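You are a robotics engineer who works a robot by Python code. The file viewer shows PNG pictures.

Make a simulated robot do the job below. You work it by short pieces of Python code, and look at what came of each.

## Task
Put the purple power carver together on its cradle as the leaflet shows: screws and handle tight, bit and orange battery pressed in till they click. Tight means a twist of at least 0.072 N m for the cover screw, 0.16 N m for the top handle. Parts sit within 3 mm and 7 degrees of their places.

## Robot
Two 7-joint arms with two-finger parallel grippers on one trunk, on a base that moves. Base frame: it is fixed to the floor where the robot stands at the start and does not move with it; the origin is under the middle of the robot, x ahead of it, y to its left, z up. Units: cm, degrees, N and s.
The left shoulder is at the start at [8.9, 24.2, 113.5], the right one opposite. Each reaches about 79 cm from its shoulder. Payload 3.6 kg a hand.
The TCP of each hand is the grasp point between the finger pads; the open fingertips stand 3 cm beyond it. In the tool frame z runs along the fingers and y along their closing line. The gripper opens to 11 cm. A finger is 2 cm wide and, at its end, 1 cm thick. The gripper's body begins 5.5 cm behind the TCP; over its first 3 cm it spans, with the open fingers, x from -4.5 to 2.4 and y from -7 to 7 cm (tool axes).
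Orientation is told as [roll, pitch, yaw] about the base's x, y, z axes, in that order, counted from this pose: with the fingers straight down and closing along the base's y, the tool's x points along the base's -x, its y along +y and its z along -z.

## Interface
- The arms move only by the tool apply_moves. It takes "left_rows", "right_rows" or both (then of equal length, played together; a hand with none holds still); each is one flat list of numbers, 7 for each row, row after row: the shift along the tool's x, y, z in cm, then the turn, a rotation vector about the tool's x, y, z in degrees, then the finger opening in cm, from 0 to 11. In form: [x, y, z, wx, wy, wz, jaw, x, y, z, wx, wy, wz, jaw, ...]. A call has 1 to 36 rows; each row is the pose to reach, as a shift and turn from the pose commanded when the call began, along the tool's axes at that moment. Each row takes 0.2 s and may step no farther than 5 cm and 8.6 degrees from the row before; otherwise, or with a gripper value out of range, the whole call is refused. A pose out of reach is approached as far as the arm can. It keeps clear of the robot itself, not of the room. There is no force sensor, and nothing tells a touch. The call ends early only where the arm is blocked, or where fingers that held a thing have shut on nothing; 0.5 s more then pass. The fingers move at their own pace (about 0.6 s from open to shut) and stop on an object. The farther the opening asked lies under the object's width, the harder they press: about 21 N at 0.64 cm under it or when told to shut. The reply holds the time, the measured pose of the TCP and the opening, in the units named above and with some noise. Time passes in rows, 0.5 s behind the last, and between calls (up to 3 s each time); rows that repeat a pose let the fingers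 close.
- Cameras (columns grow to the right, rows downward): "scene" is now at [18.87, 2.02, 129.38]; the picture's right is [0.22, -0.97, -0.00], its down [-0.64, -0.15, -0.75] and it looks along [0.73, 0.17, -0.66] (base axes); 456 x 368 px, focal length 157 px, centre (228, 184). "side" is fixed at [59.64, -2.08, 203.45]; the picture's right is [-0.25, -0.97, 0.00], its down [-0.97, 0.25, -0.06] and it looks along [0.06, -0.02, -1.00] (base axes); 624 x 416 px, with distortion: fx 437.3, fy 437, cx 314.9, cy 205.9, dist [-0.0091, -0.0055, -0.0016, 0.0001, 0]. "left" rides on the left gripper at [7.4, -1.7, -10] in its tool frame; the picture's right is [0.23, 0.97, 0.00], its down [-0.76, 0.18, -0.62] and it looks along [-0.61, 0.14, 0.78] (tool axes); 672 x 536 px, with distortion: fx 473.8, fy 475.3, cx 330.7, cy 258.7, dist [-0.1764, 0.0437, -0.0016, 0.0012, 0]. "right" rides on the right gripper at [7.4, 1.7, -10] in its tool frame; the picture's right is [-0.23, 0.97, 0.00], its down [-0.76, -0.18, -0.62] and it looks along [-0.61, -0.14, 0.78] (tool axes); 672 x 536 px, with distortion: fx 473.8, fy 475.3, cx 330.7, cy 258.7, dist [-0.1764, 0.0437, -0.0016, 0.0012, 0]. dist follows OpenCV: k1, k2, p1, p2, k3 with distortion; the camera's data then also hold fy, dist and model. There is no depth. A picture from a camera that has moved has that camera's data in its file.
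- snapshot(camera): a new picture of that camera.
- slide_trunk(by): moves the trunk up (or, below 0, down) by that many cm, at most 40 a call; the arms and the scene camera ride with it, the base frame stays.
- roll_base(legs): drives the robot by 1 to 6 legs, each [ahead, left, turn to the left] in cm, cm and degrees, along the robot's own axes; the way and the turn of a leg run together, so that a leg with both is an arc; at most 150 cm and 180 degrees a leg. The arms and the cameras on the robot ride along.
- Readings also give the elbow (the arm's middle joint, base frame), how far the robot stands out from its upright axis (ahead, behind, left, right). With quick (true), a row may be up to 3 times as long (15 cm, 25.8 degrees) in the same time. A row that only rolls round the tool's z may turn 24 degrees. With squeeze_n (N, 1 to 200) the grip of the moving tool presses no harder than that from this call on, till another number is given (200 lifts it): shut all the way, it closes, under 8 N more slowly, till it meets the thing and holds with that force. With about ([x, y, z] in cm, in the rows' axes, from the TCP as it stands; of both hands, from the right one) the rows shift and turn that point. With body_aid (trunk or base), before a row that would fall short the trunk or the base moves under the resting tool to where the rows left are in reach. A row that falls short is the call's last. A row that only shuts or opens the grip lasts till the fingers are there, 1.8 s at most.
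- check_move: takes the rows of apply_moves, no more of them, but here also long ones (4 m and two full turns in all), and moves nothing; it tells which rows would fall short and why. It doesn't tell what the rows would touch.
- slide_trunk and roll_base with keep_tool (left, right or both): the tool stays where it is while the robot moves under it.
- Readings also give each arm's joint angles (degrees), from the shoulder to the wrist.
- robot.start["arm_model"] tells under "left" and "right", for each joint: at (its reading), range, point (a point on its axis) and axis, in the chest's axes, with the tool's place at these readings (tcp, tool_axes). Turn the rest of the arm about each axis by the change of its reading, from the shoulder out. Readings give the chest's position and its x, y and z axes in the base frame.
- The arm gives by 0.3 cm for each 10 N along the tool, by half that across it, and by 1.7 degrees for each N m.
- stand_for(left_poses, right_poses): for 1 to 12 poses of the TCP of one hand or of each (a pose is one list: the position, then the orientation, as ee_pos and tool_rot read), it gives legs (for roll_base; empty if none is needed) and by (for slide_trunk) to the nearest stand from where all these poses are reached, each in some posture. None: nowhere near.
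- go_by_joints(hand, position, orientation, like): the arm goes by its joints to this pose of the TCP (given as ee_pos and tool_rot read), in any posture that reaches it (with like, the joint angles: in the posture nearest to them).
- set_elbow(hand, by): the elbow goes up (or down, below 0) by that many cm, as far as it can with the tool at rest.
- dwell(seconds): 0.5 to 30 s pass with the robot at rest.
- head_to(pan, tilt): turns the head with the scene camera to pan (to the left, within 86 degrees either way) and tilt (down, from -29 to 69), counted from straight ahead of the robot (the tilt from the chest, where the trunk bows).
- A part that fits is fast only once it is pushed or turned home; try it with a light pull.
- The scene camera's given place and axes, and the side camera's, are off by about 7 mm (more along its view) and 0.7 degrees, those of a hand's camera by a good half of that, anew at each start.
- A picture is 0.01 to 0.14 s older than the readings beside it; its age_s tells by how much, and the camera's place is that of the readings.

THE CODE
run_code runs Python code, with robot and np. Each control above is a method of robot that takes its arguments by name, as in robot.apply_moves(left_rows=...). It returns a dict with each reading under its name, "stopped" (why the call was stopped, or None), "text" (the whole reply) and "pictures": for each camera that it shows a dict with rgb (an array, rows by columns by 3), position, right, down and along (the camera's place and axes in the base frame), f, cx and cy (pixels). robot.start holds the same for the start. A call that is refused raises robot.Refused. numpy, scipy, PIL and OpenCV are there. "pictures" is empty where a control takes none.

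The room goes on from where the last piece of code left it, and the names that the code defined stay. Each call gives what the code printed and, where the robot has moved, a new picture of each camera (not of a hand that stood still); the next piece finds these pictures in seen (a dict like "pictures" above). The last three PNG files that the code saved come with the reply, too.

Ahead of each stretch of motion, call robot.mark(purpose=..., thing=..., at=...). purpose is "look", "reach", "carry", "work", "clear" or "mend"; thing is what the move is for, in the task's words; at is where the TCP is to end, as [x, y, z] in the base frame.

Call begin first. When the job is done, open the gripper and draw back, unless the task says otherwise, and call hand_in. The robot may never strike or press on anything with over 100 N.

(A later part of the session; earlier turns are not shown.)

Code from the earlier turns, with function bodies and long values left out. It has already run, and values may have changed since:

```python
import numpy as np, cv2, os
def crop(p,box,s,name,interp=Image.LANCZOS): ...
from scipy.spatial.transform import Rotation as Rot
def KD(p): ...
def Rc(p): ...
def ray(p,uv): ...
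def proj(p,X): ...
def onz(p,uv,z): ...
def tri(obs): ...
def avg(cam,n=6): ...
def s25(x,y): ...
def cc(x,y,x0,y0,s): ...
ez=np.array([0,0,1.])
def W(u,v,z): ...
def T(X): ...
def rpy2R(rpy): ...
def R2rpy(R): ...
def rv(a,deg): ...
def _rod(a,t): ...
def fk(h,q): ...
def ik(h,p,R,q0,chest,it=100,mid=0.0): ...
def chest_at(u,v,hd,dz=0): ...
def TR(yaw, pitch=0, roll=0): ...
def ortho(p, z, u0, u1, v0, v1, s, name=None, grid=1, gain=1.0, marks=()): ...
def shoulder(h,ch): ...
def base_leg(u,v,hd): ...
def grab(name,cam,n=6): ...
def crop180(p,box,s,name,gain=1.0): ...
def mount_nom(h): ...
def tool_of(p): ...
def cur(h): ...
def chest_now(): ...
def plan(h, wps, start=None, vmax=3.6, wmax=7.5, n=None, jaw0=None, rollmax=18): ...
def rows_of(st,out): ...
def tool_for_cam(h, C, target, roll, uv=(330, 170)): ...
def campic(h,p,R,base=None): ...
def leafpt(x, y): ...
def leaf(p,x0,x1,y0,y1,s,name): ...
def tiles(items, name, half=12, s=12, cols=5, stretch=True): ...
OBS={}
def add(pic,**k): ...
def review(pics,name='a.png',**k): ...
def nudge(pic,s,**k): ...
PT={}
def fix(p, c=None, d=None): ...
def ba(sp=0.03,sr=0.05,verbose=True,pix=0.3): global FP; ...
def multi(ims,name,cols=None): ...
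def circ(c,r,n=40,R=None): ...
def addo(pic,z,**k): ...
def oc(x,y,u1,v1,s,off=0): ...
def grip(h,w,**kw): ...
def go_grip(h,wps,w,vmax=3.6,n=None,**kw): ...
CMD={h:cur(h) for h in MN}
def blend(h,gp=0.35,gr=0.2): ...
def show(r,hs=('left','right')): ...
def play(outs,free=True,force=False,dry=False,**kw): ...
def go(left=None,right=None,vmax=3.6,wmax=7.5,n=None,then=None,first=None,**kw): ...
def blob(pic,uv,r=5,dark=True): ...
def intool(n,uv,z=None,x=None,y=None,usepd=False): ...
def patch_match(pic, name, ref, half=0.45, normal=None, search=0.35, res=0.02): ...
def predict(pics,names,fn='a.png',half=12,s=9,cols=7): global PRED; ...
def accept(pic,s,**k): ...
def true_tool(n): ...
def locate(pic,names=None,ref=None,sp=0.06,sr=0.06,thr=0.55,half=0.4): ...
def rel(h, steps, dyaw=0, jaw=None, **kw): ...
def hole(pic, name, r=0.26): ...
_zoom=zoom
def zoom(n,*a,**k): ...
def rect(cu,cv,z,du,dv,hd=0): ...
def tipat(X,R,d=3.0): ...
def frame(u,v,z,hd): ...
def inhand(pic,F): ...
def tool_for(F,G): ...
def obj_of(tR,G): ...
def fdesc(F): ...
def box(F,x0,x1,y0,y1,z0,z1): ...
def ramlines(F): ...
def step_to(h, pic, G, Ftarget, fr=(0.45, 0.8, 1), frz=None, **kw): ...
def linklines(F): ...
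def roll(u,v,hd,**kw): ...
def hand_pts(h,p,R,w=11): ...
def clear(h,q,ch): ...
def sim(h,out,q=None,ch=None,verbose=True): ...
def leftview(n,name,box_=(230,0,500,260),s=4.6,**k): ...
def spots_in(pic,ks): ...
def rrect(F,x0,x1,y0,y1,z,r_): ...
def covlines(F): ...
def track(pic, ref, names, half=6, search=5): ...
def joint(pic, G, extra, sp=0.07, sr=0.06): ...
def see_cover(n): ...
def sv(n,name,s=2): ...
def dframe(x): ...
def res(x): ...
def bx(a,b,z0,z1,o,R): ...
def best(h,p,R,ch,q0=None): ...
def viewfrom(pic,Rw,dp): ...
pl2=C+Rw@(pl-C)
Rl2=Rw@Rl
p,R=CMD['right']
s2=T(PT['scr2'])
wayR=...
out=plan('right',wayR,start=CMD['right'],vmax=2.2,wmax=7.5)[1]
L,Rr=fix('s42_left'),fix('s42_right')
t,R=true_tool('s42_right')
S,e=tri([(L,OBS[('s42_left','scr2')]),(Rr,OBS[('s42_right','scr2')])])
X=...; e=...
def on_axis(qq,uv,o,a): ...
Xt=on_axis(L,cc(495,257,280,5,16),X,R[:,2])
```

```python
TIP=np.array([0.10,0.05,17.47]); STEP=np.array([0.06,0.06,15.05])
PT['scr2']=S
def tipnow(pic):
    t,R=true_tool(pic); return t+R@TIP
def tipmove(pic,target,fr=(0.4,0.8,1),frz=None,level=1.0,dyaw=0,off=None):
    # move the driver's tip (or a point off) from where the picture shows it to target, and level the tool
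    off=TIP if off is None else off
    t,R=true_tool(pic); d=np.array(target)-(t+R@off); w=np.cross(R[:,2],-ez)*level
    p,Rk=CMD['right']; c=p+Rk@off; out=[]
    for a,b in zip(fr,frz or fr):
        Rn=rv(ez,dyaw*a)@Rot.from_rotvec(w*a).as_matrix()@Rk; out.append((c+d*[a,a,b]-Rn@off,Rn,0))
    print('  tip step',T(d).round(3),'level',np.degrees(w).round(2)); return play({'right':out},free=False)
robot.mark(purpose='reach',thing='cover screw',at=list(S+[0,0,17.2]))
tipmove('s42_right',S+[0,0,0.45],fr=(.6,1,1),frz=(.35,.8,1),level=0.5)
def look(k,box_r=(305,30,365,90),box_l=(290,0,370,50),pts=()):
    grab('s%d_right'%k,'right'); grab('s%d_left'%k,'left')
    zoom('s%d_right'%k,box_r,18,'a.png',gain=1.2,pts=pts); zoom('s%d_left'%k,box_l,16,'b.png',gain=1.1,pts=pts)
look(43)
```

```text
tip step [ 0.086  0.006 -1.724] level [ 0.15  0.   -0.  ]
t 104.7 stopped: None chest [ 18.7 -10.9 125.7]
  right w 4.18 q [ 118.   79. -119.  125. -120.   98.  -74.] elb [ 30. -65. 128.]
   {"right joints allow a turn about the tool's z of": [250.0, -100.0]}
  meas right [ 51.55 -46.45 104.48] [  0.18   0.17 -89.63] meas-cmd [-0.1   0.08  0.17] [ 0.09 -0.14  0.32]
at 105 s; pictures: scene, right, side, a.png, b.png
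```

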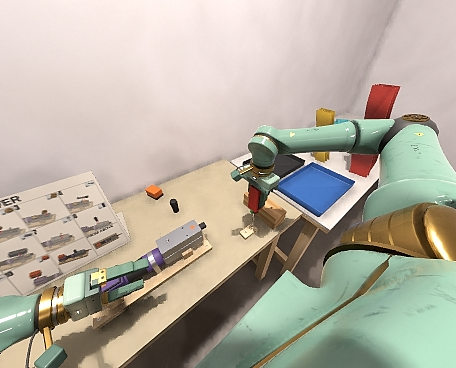

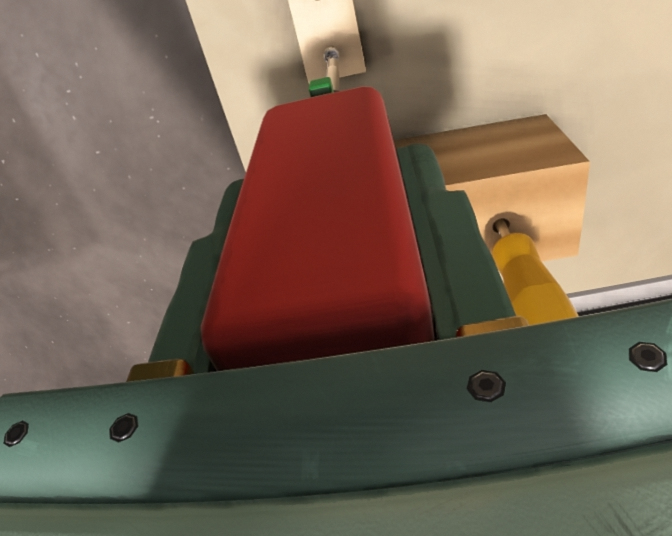

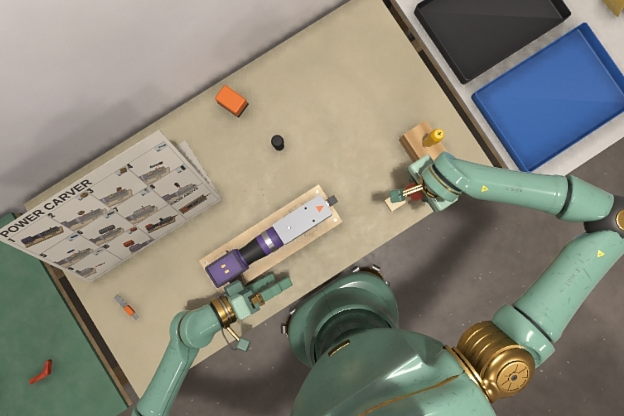

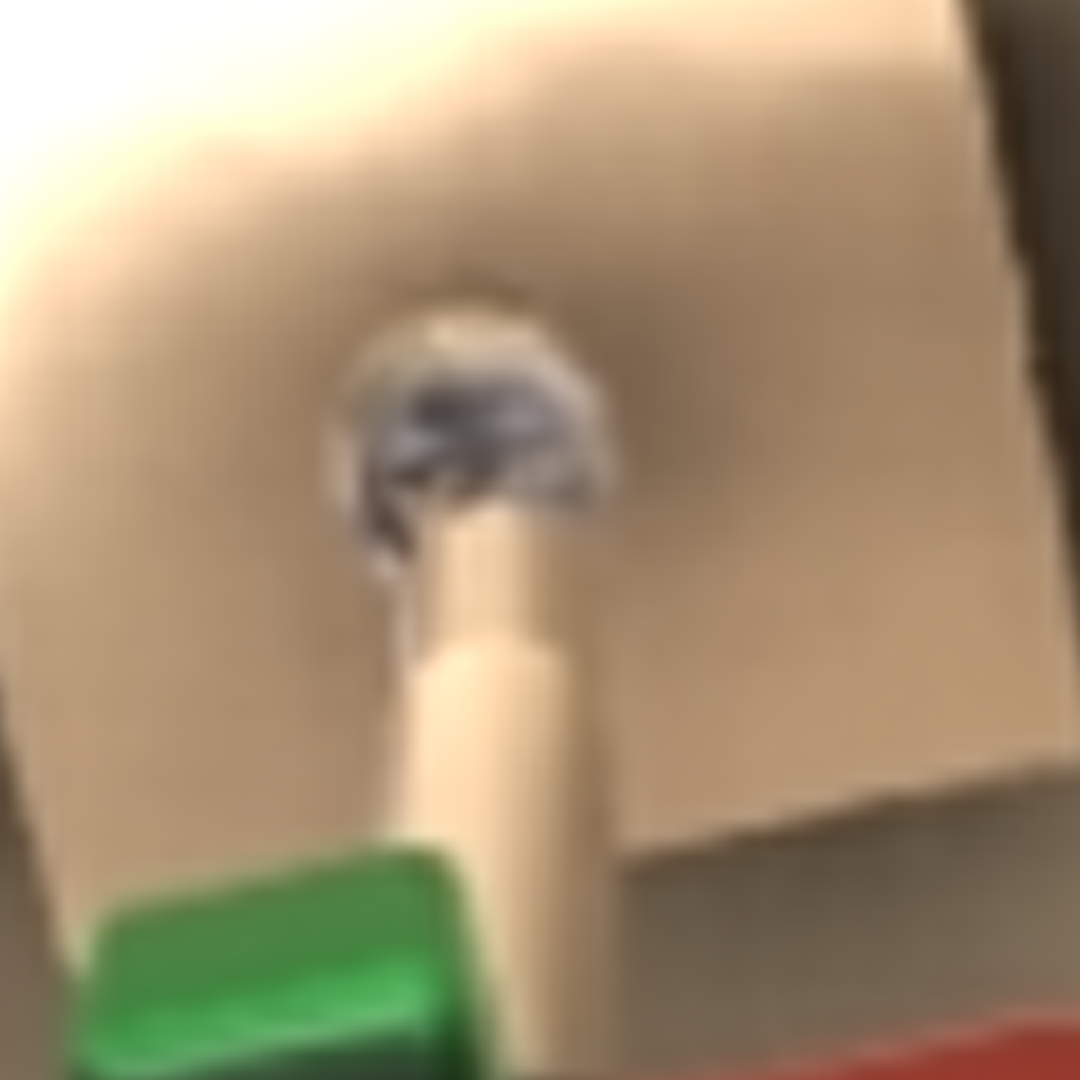

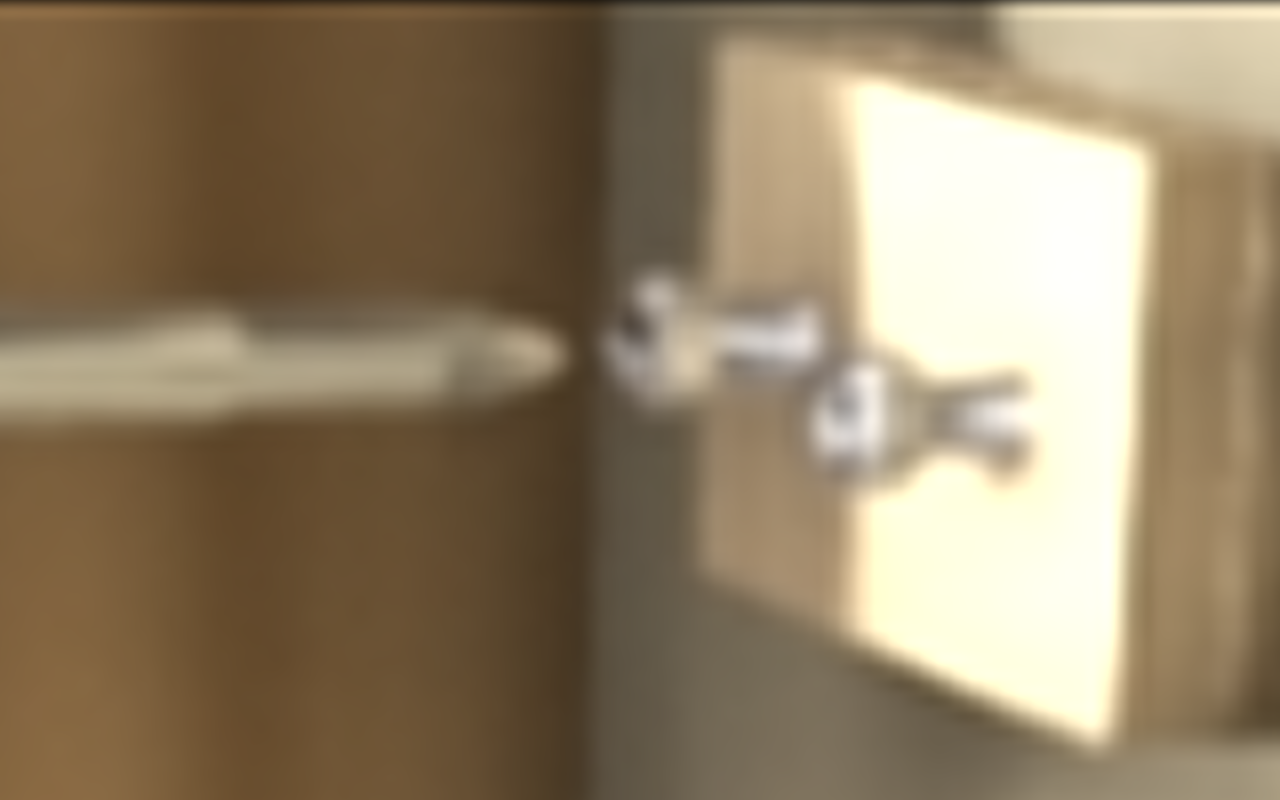

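```python
for nm,a,b in [('bkNR',cc(757,19,240,0,8),cc(385,577,270,10,9)),('bkFR',cc(749,286,240,0,8),cc(876,468,270,10,9))]:
    X,e=tri([(L,a),(Rr,b)]); PT[nm]=X; OBS[('s42_right',nm)]=b; print(nm,T(X),e)
def leftloc(k,names=('csNR','hN','hF','bkFL','bkNL'),ref='s42_left'):
    n='s%d_left'%k; track(n,ref,names); locate(n); return fix(n)
zb=(PT['bkNR'][2]+PT['bkFR'][2])/2
for nm,a in [('bkNL',cc(977,79,240,0,8)),('bkFL',cc(955,379,240,0,8))]:
    PT[nm]=onz(L,a,zb); OBS[('s42_left',nm)]=a; print(nm,T(PT[nm]))
L43=leftloc(43)
add('s43_right',scr2=cc(473,474,305,30,18))
locate('s43_right',['bkFR'],'s42_right')
GT=(TIP,np.diag([1,-1,-1.]))
F=joint('s43_right',GT,[('s43_left',np.zeros(3),cc(568,355,290,0,16))]); print(T(tipnow('s43_right')-S))
```

```text
bkNR [ 49.754 -48.173  85.295] [array([0. , 0.2]), array([-0.3,  0.1])]
bkFR [ 53.354 -48.148  85.278] [array([0. , 0.1]), array([-0.2,  0.1])]
bkNL [ 49.789 -41.014  85.287]
bkFL [ 53.436 -41.135  85.287]
  located s43_left [ 51.64   -5.749 102.221] [-67.85  -8.67  -8.29] res {'csNR': 0.7, 'hN': 0.1, 'hF': 0.3, 'bkFL': 0.2, 'bkNL': 0.1}
  located s43_right [ 51.577 -46.55  104.506] [  0.19   0.12 -89.63] res {'scr2': 0.4, 'bkFR': 0.3}
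  joint (array([ 51.682, -46.421,  87.004]), array([-0.19, -0.13, 90.37])) cost 5.7
[0.1   0.055 0.538]
at 105 s; pictures: none, as the robot has not moved
```

```python
tipmove('s43_right',S+W(0.025,0.02,-0.2),fr=(.8,1,1),frz=(.35,.7,1),level=0)
look(44)
```

```text
tip step [-0.075 -0.035 -0.738] level [-0.  0.  0.]
t 105.6 stopped: None chest [ 18.7 -10.9 125.7]
  right w 4.18 q [ 117.   79. -119.  125. -121.   97.  -74.] elb [ 29. -65. 127.]
   {"right joints allow a turn about the tool's z of": [250.0, -100.0]}
  meas right [ 51.49 -46.48 103.67] [  0.13   0.23 -89.75] meas-cmd [-0.09  0.08  0.09] [ 0.15 -0.09  0.19]
at 106 s; pictures: scene, right, side, a.png, b.png
```

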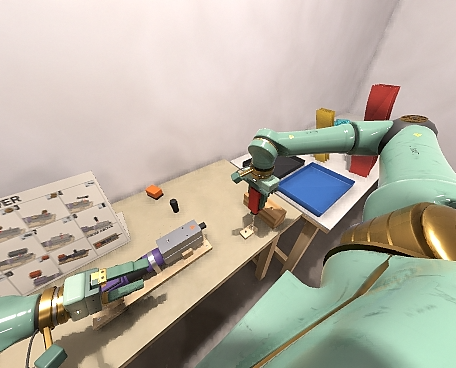

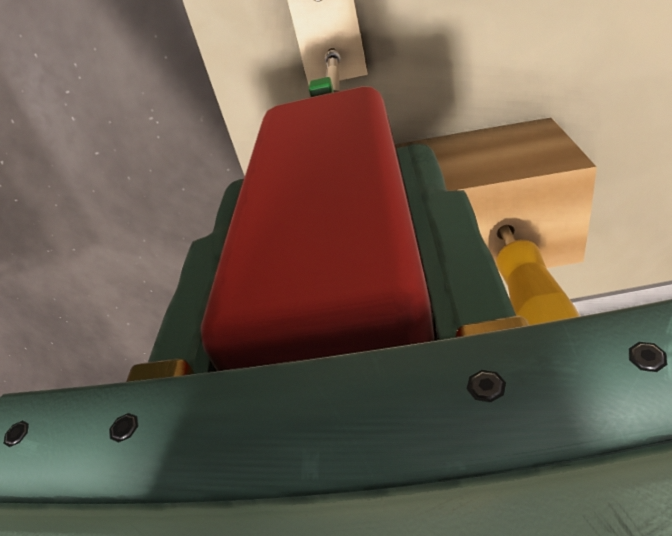

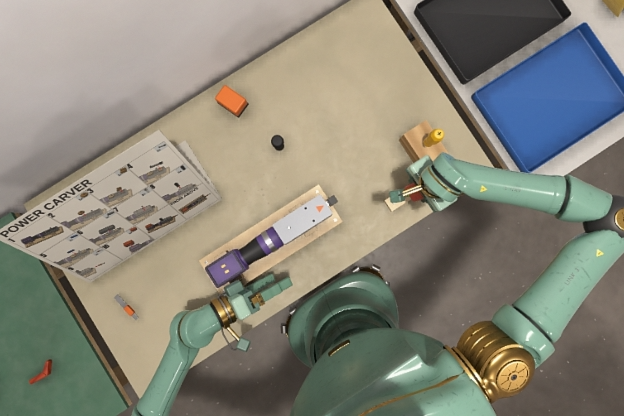

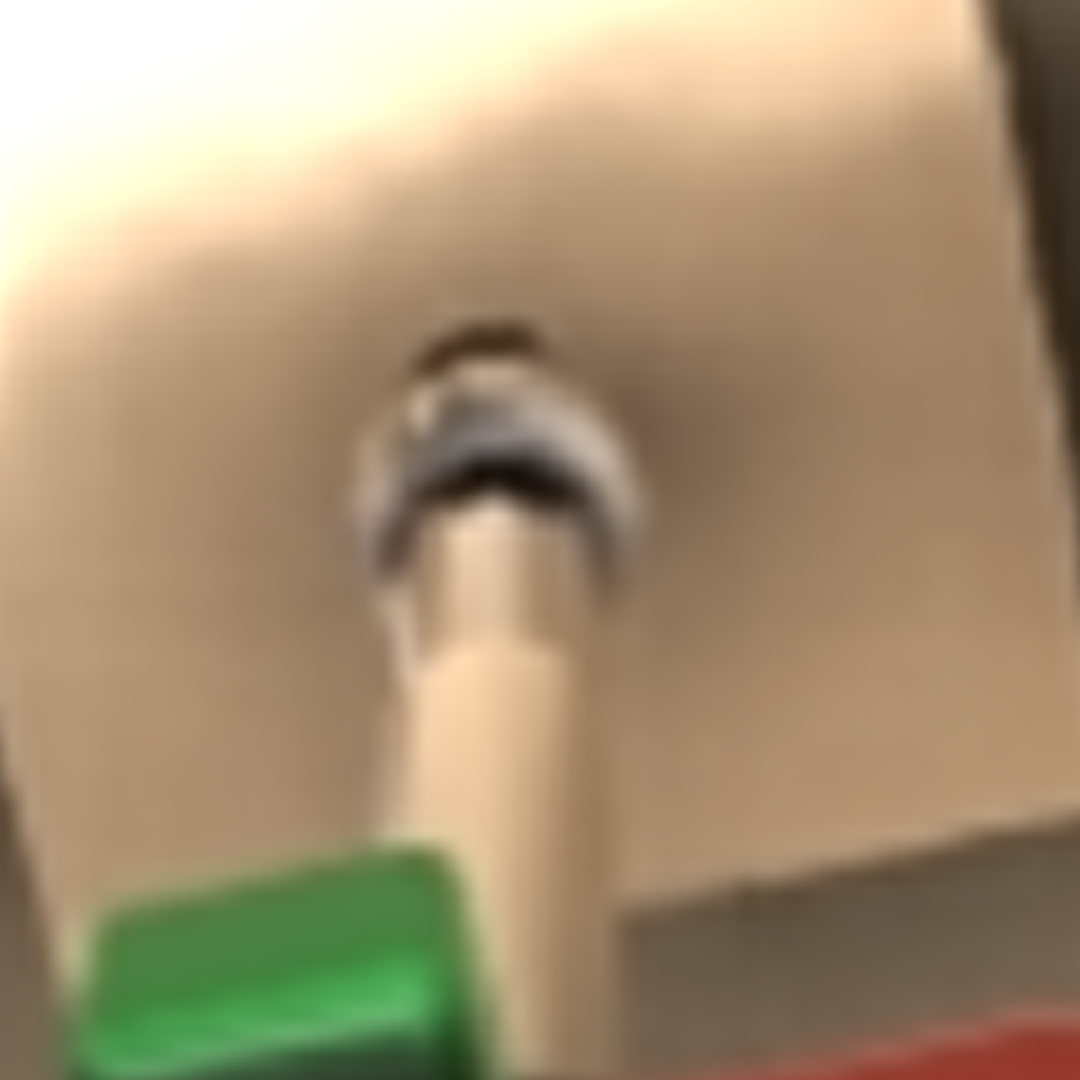

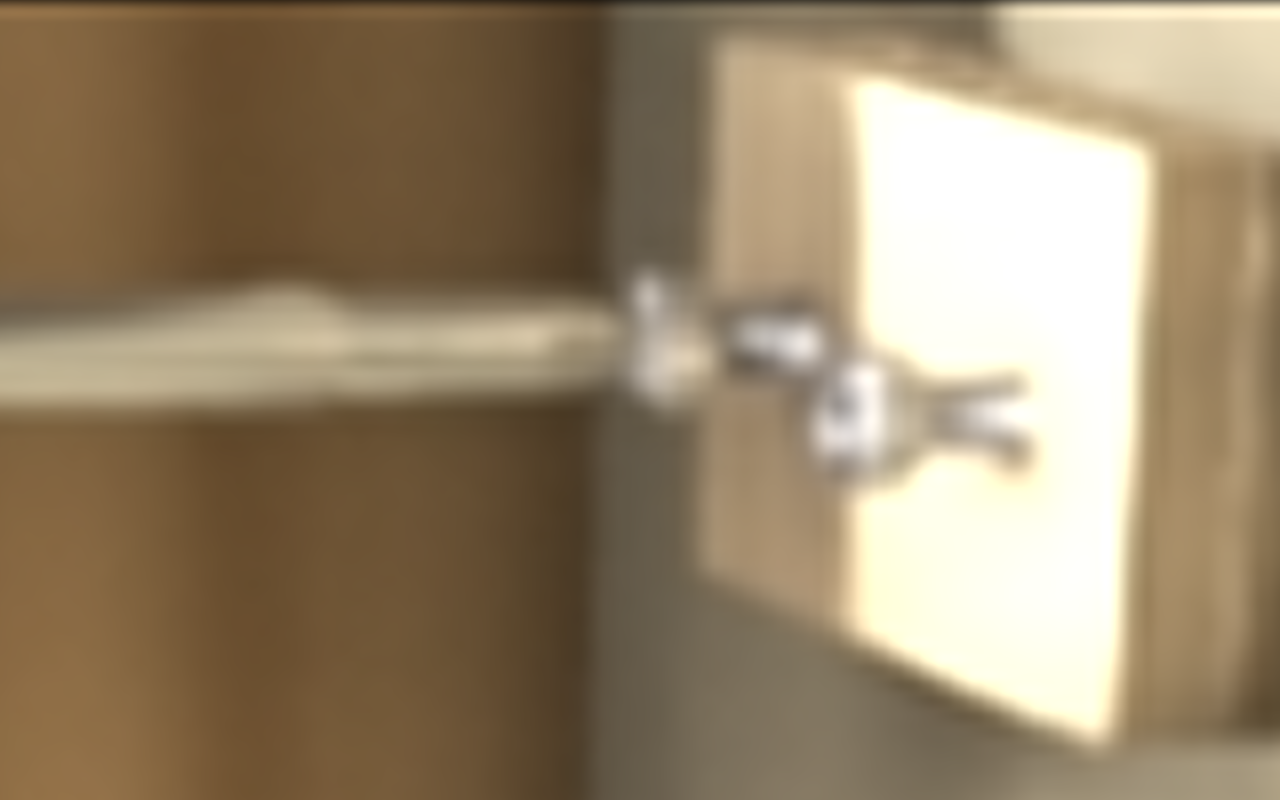

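```python
robot.mark(purpose='carry',thing='cover screw',at=list(PT['hF']+[0,0,19.2]))
rel('right',[(0,0,-.08),(0,0,-.12),(0,0,.2),(0,0,.9),(0,0,1.8),(0,0,2.5)])
look(45,box_l=(280,0,360,50))
```

```text
t 107.3 stopped: None chest [ 18.7 -10.9 125.7]
  right w 4.18 q [ 120.   79. -117.  126. -120.  102.  -76.] elb [ 29. -65. 128.]
   {"right joints allow a turn about the tool's z of": [250.0, -100.0]}
  meas right [ 51.63 -46.7  106.21] [  0.18   0.24 -89.72] meas-cmd [ 0.05 -0.14  0.14] [ 0.16 -0.14  0.23]
at 107 s; pictures: scene, right, side, a.png, b.png
```

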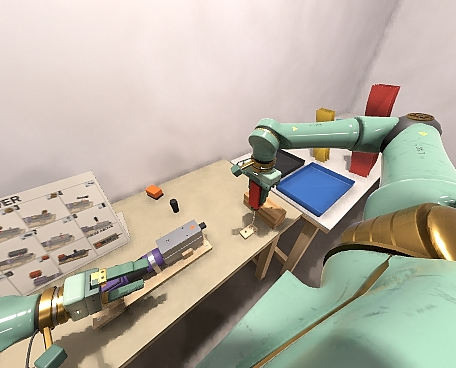

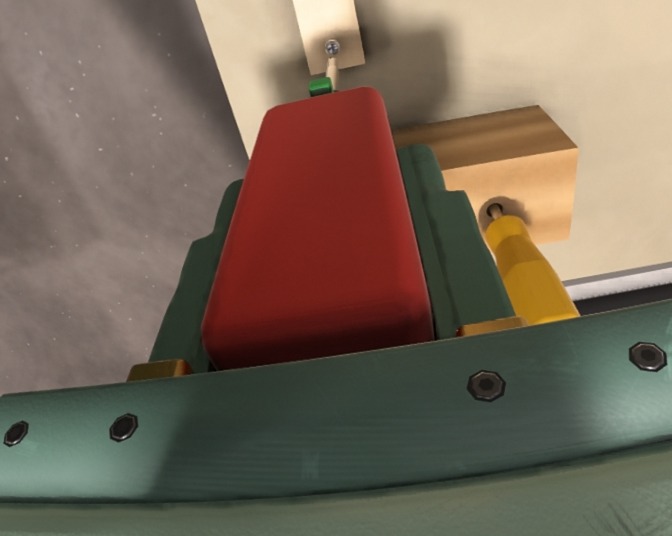

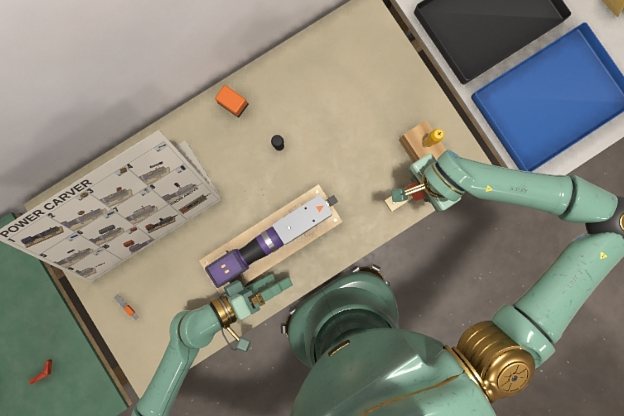

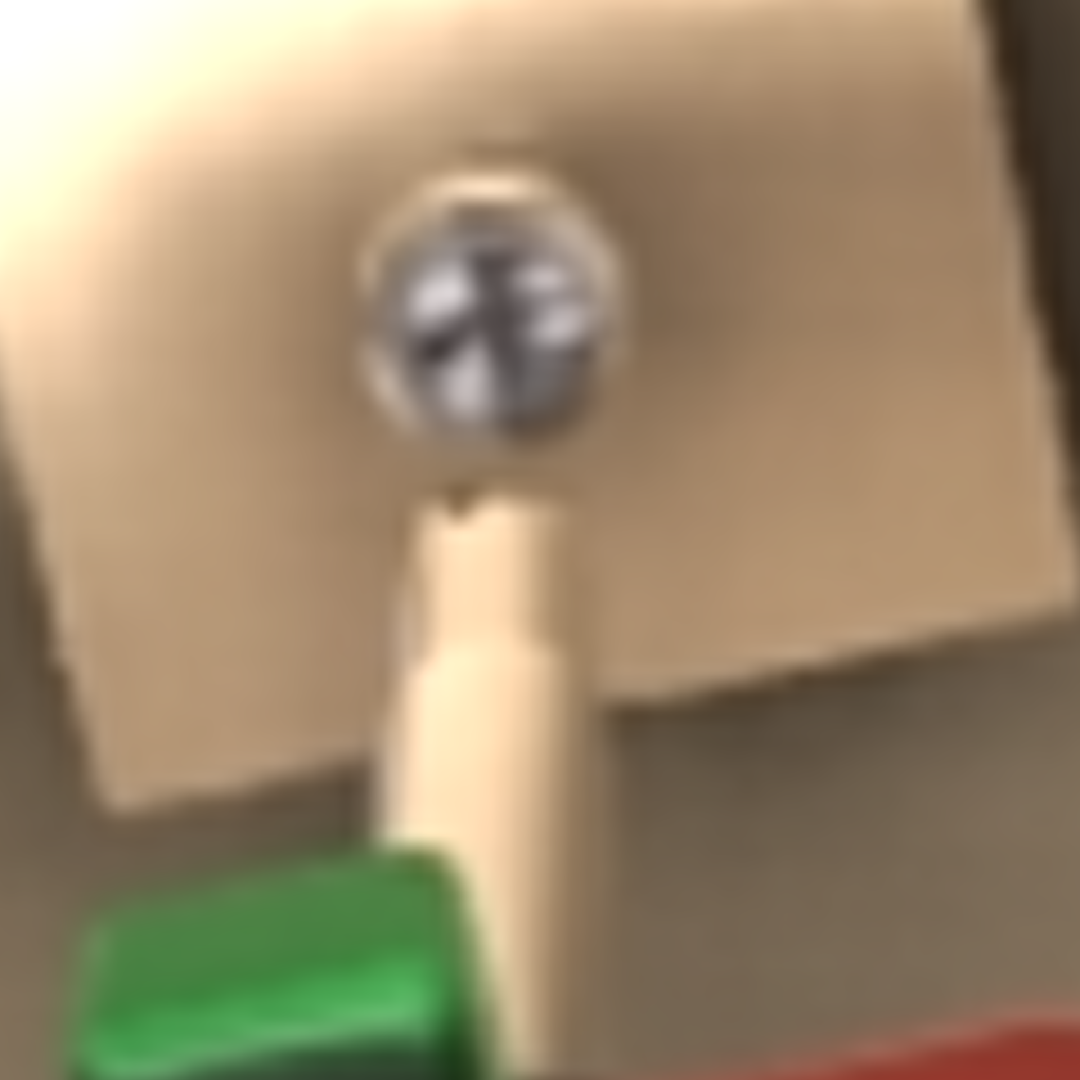

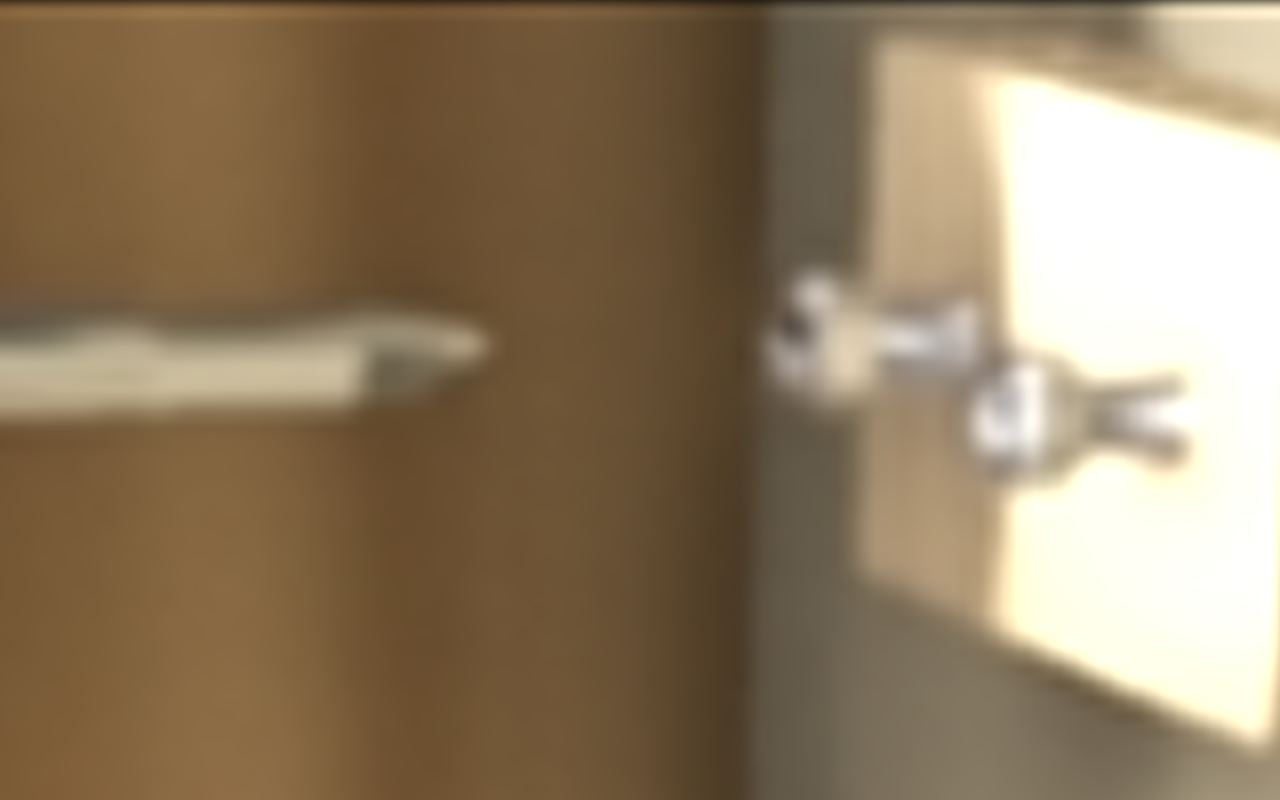

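```python
robot.mark(purpose='reach',thing='cover screw',at=list(S+[0,0,17.1]))
rel('right',[(0,0,-.7),(0,0,-1.6),(0,0,-2.2),(0,0,-2.5),(0,0,-2.7),(0,0,-2.85)])
look(46)
```

```text
t 108.7 stopped: None chest [ 18.6 -10.8 125.7]
  right w 4.18 q [ 116.   79. -118.  125. -121.   97.  -74.] elb [ 30. -65. 127.]
   {"right joints allow a turn about the tool's z of": [250.0, -100.0]}
  meas right [ 51.66 -46.68 103.66] [  0.12   0.08 -89.7 ] meas-cmd [ 0.08 -0.12  0.43] [-0.   -0.08  0.24]
at 109 s; pictures: scene, right, side, a.png, b.png
```

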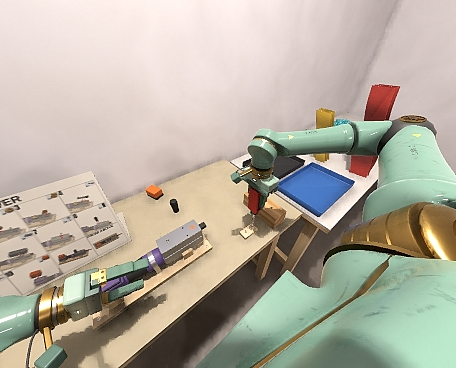

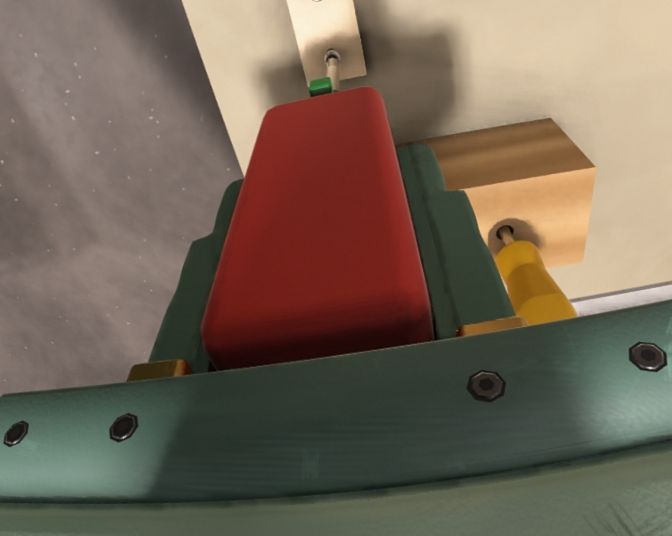

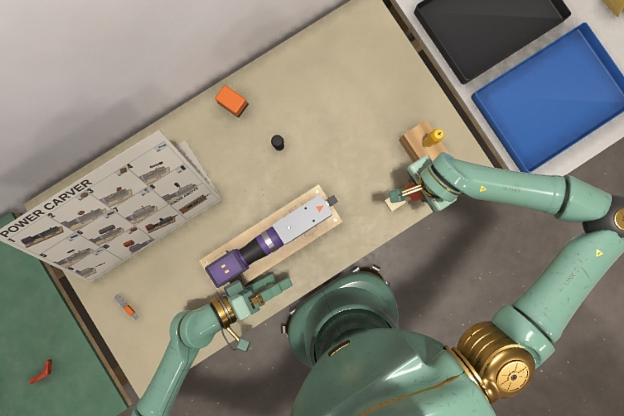

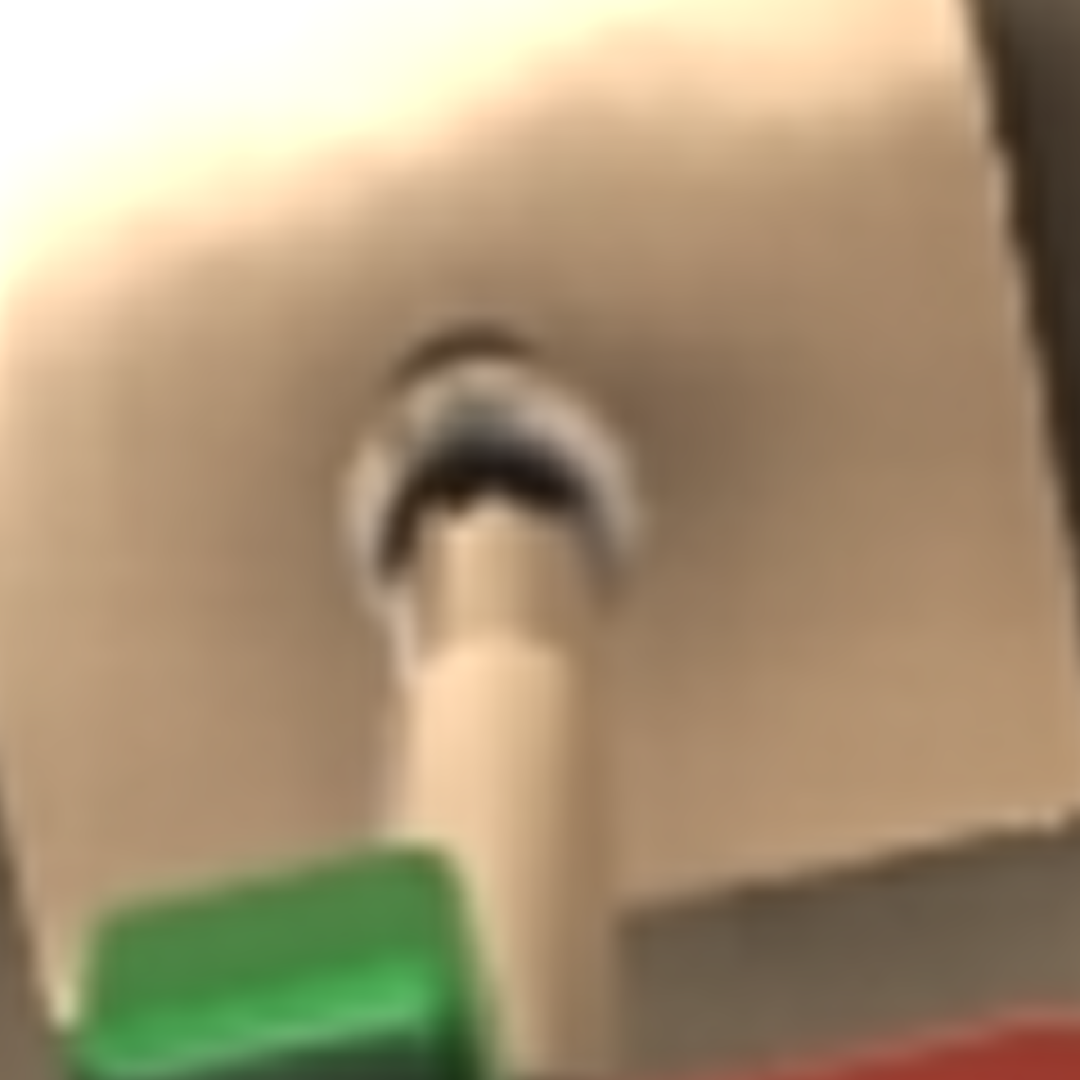

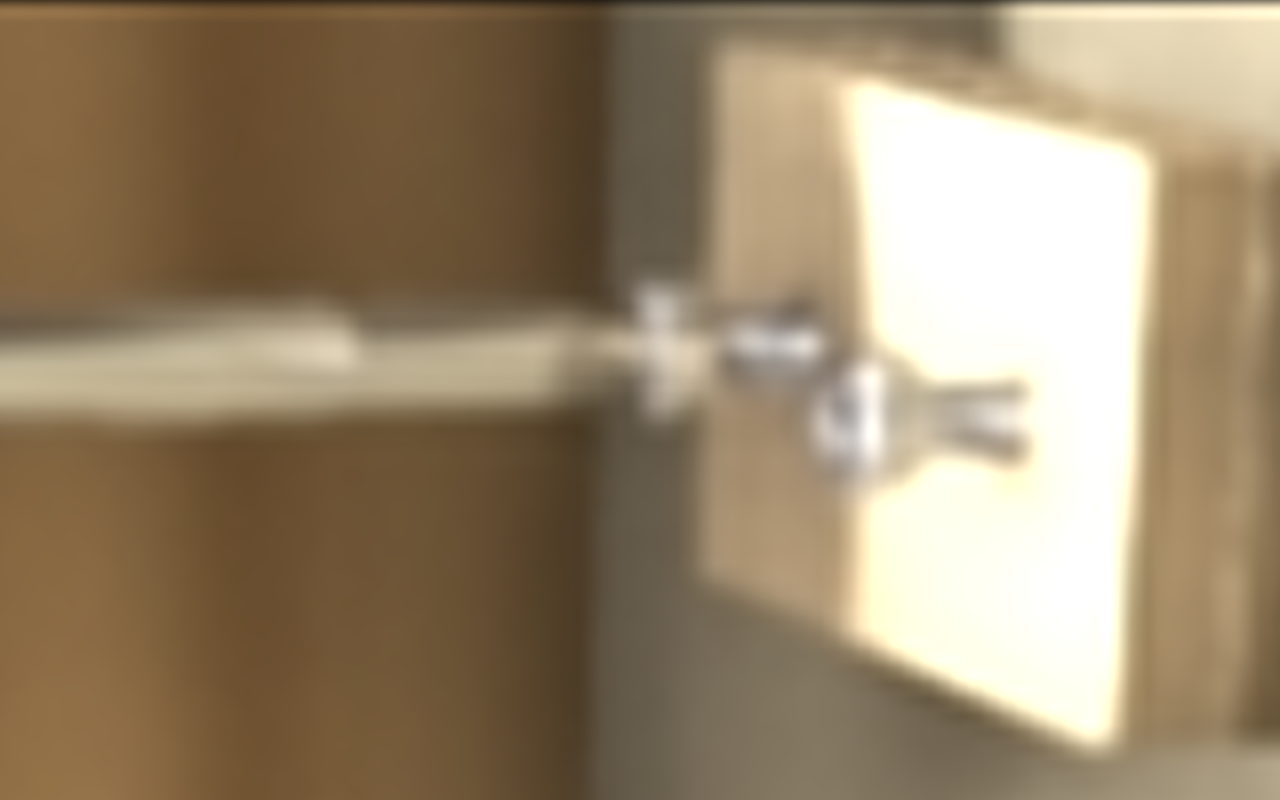

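```python
ims=[];iml=[]
for i in range(6):
    r=robot.snapshot(camera='right'); pp=r['pictures']['right']; print(r.get('t'),pp.get('age_s'),r['text'][:100])
    ims.append(_zoom(pp,(315,40,350,85),10,None,gain=1.2))
    r=robot.snapshot(camera='left'); iml.append(_zoom(r['pictures']['left'],(295,10,350,35),10,None,gain=1.2))
multi(ims,'a.png',3); multi(iml,'b.png',2)
multi([zoom('s45_left',(180,0,350,50),7,None),zoom('s46_left',(180,0,350,50),7,None)],'c.png',1)
```

```text
None 0.039 taken
None 0.039 taken
None 0.039 taken
None 0.039 taken
None 0.039 taken
None 0.039 taken
at 109 s; pictures: a.png, b.png, c.png
```

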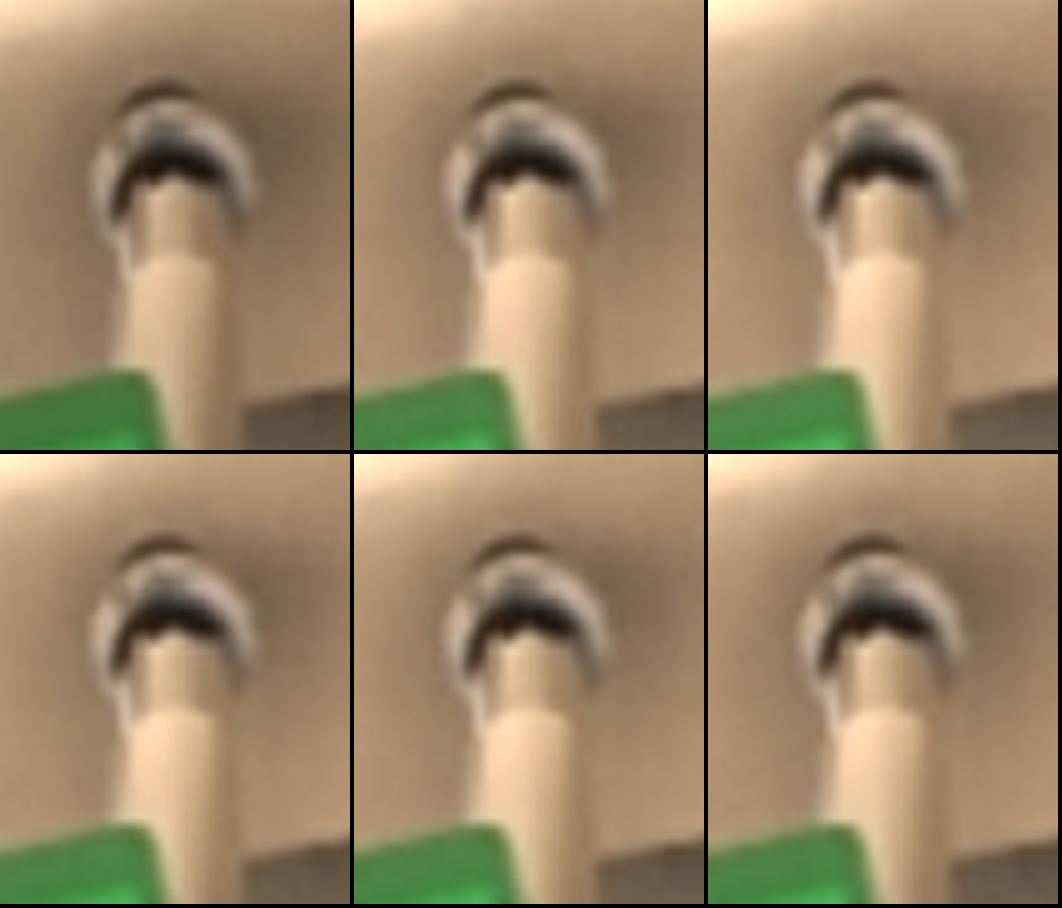

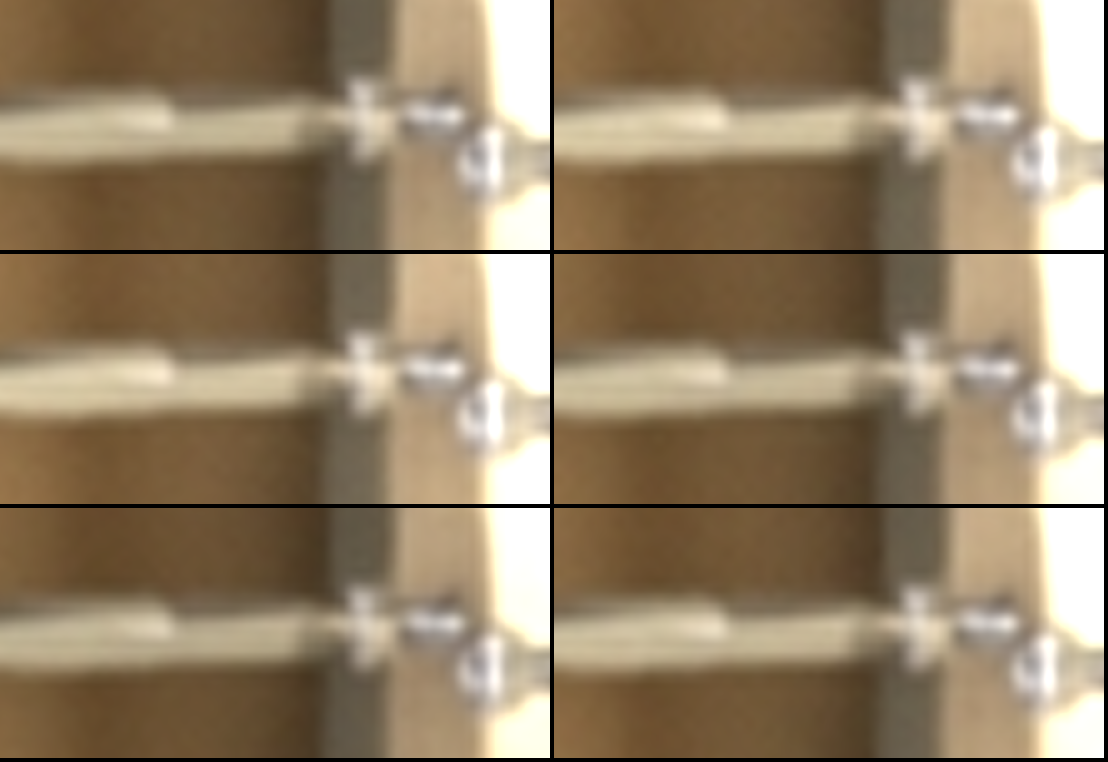

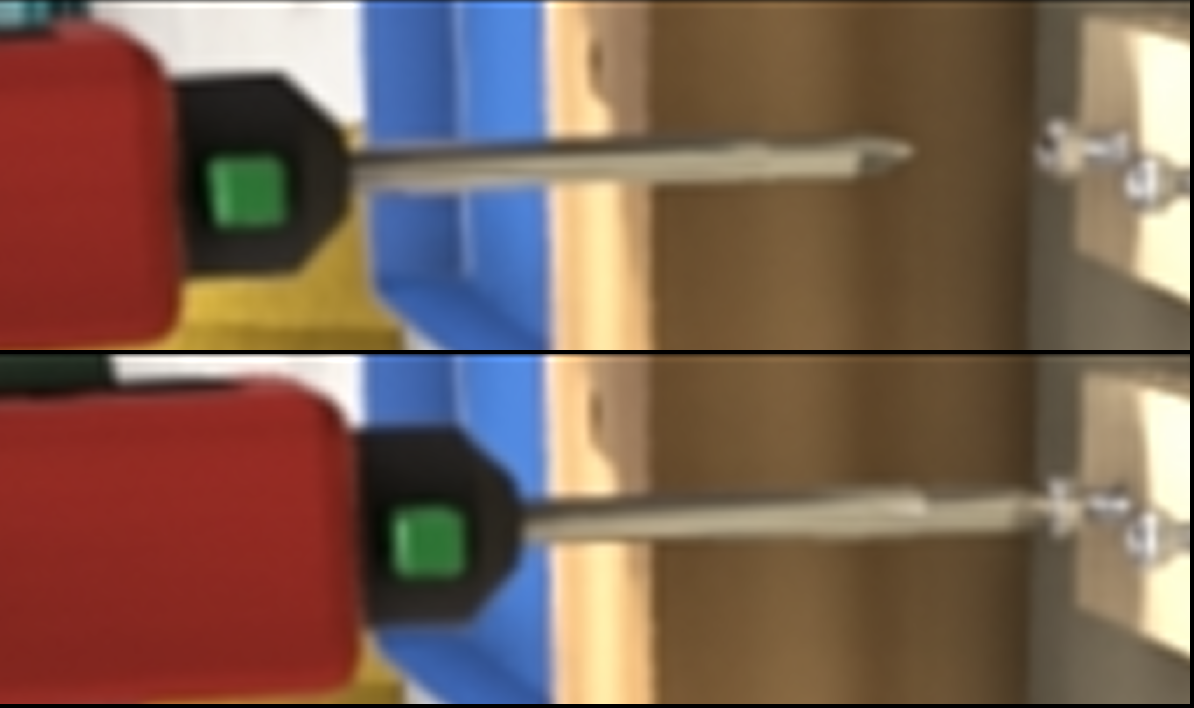

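```python
robot.mark(purpose='carry',thing='cover screw',at=list(PT['hF']+[0,0,19.2]))
rel('right',[(0,0,.3),(0,0,.5),(0,0,.7),(0,0,.9)])
look(47)
```

```text
t 109.8 stopped: None chest [ 18.7 -11.1 125.8]
  right w 4.18 q [ 116.   79. -118.  125. -121.   98.  -74.] elb [ 29. -65. 127.]
   {"right joints allow a turn about the tool's z of": [250.0, -100.0]}
  meas right [ 51.67 -46.67 104.22] [  0.18   0.17 -89.73] meas-cmd [ 0.1 -0.1  0.1] [ 0.08 -0.14  0.22]
at 110 s; pictures: scene, right, side, a.png, b.png
```

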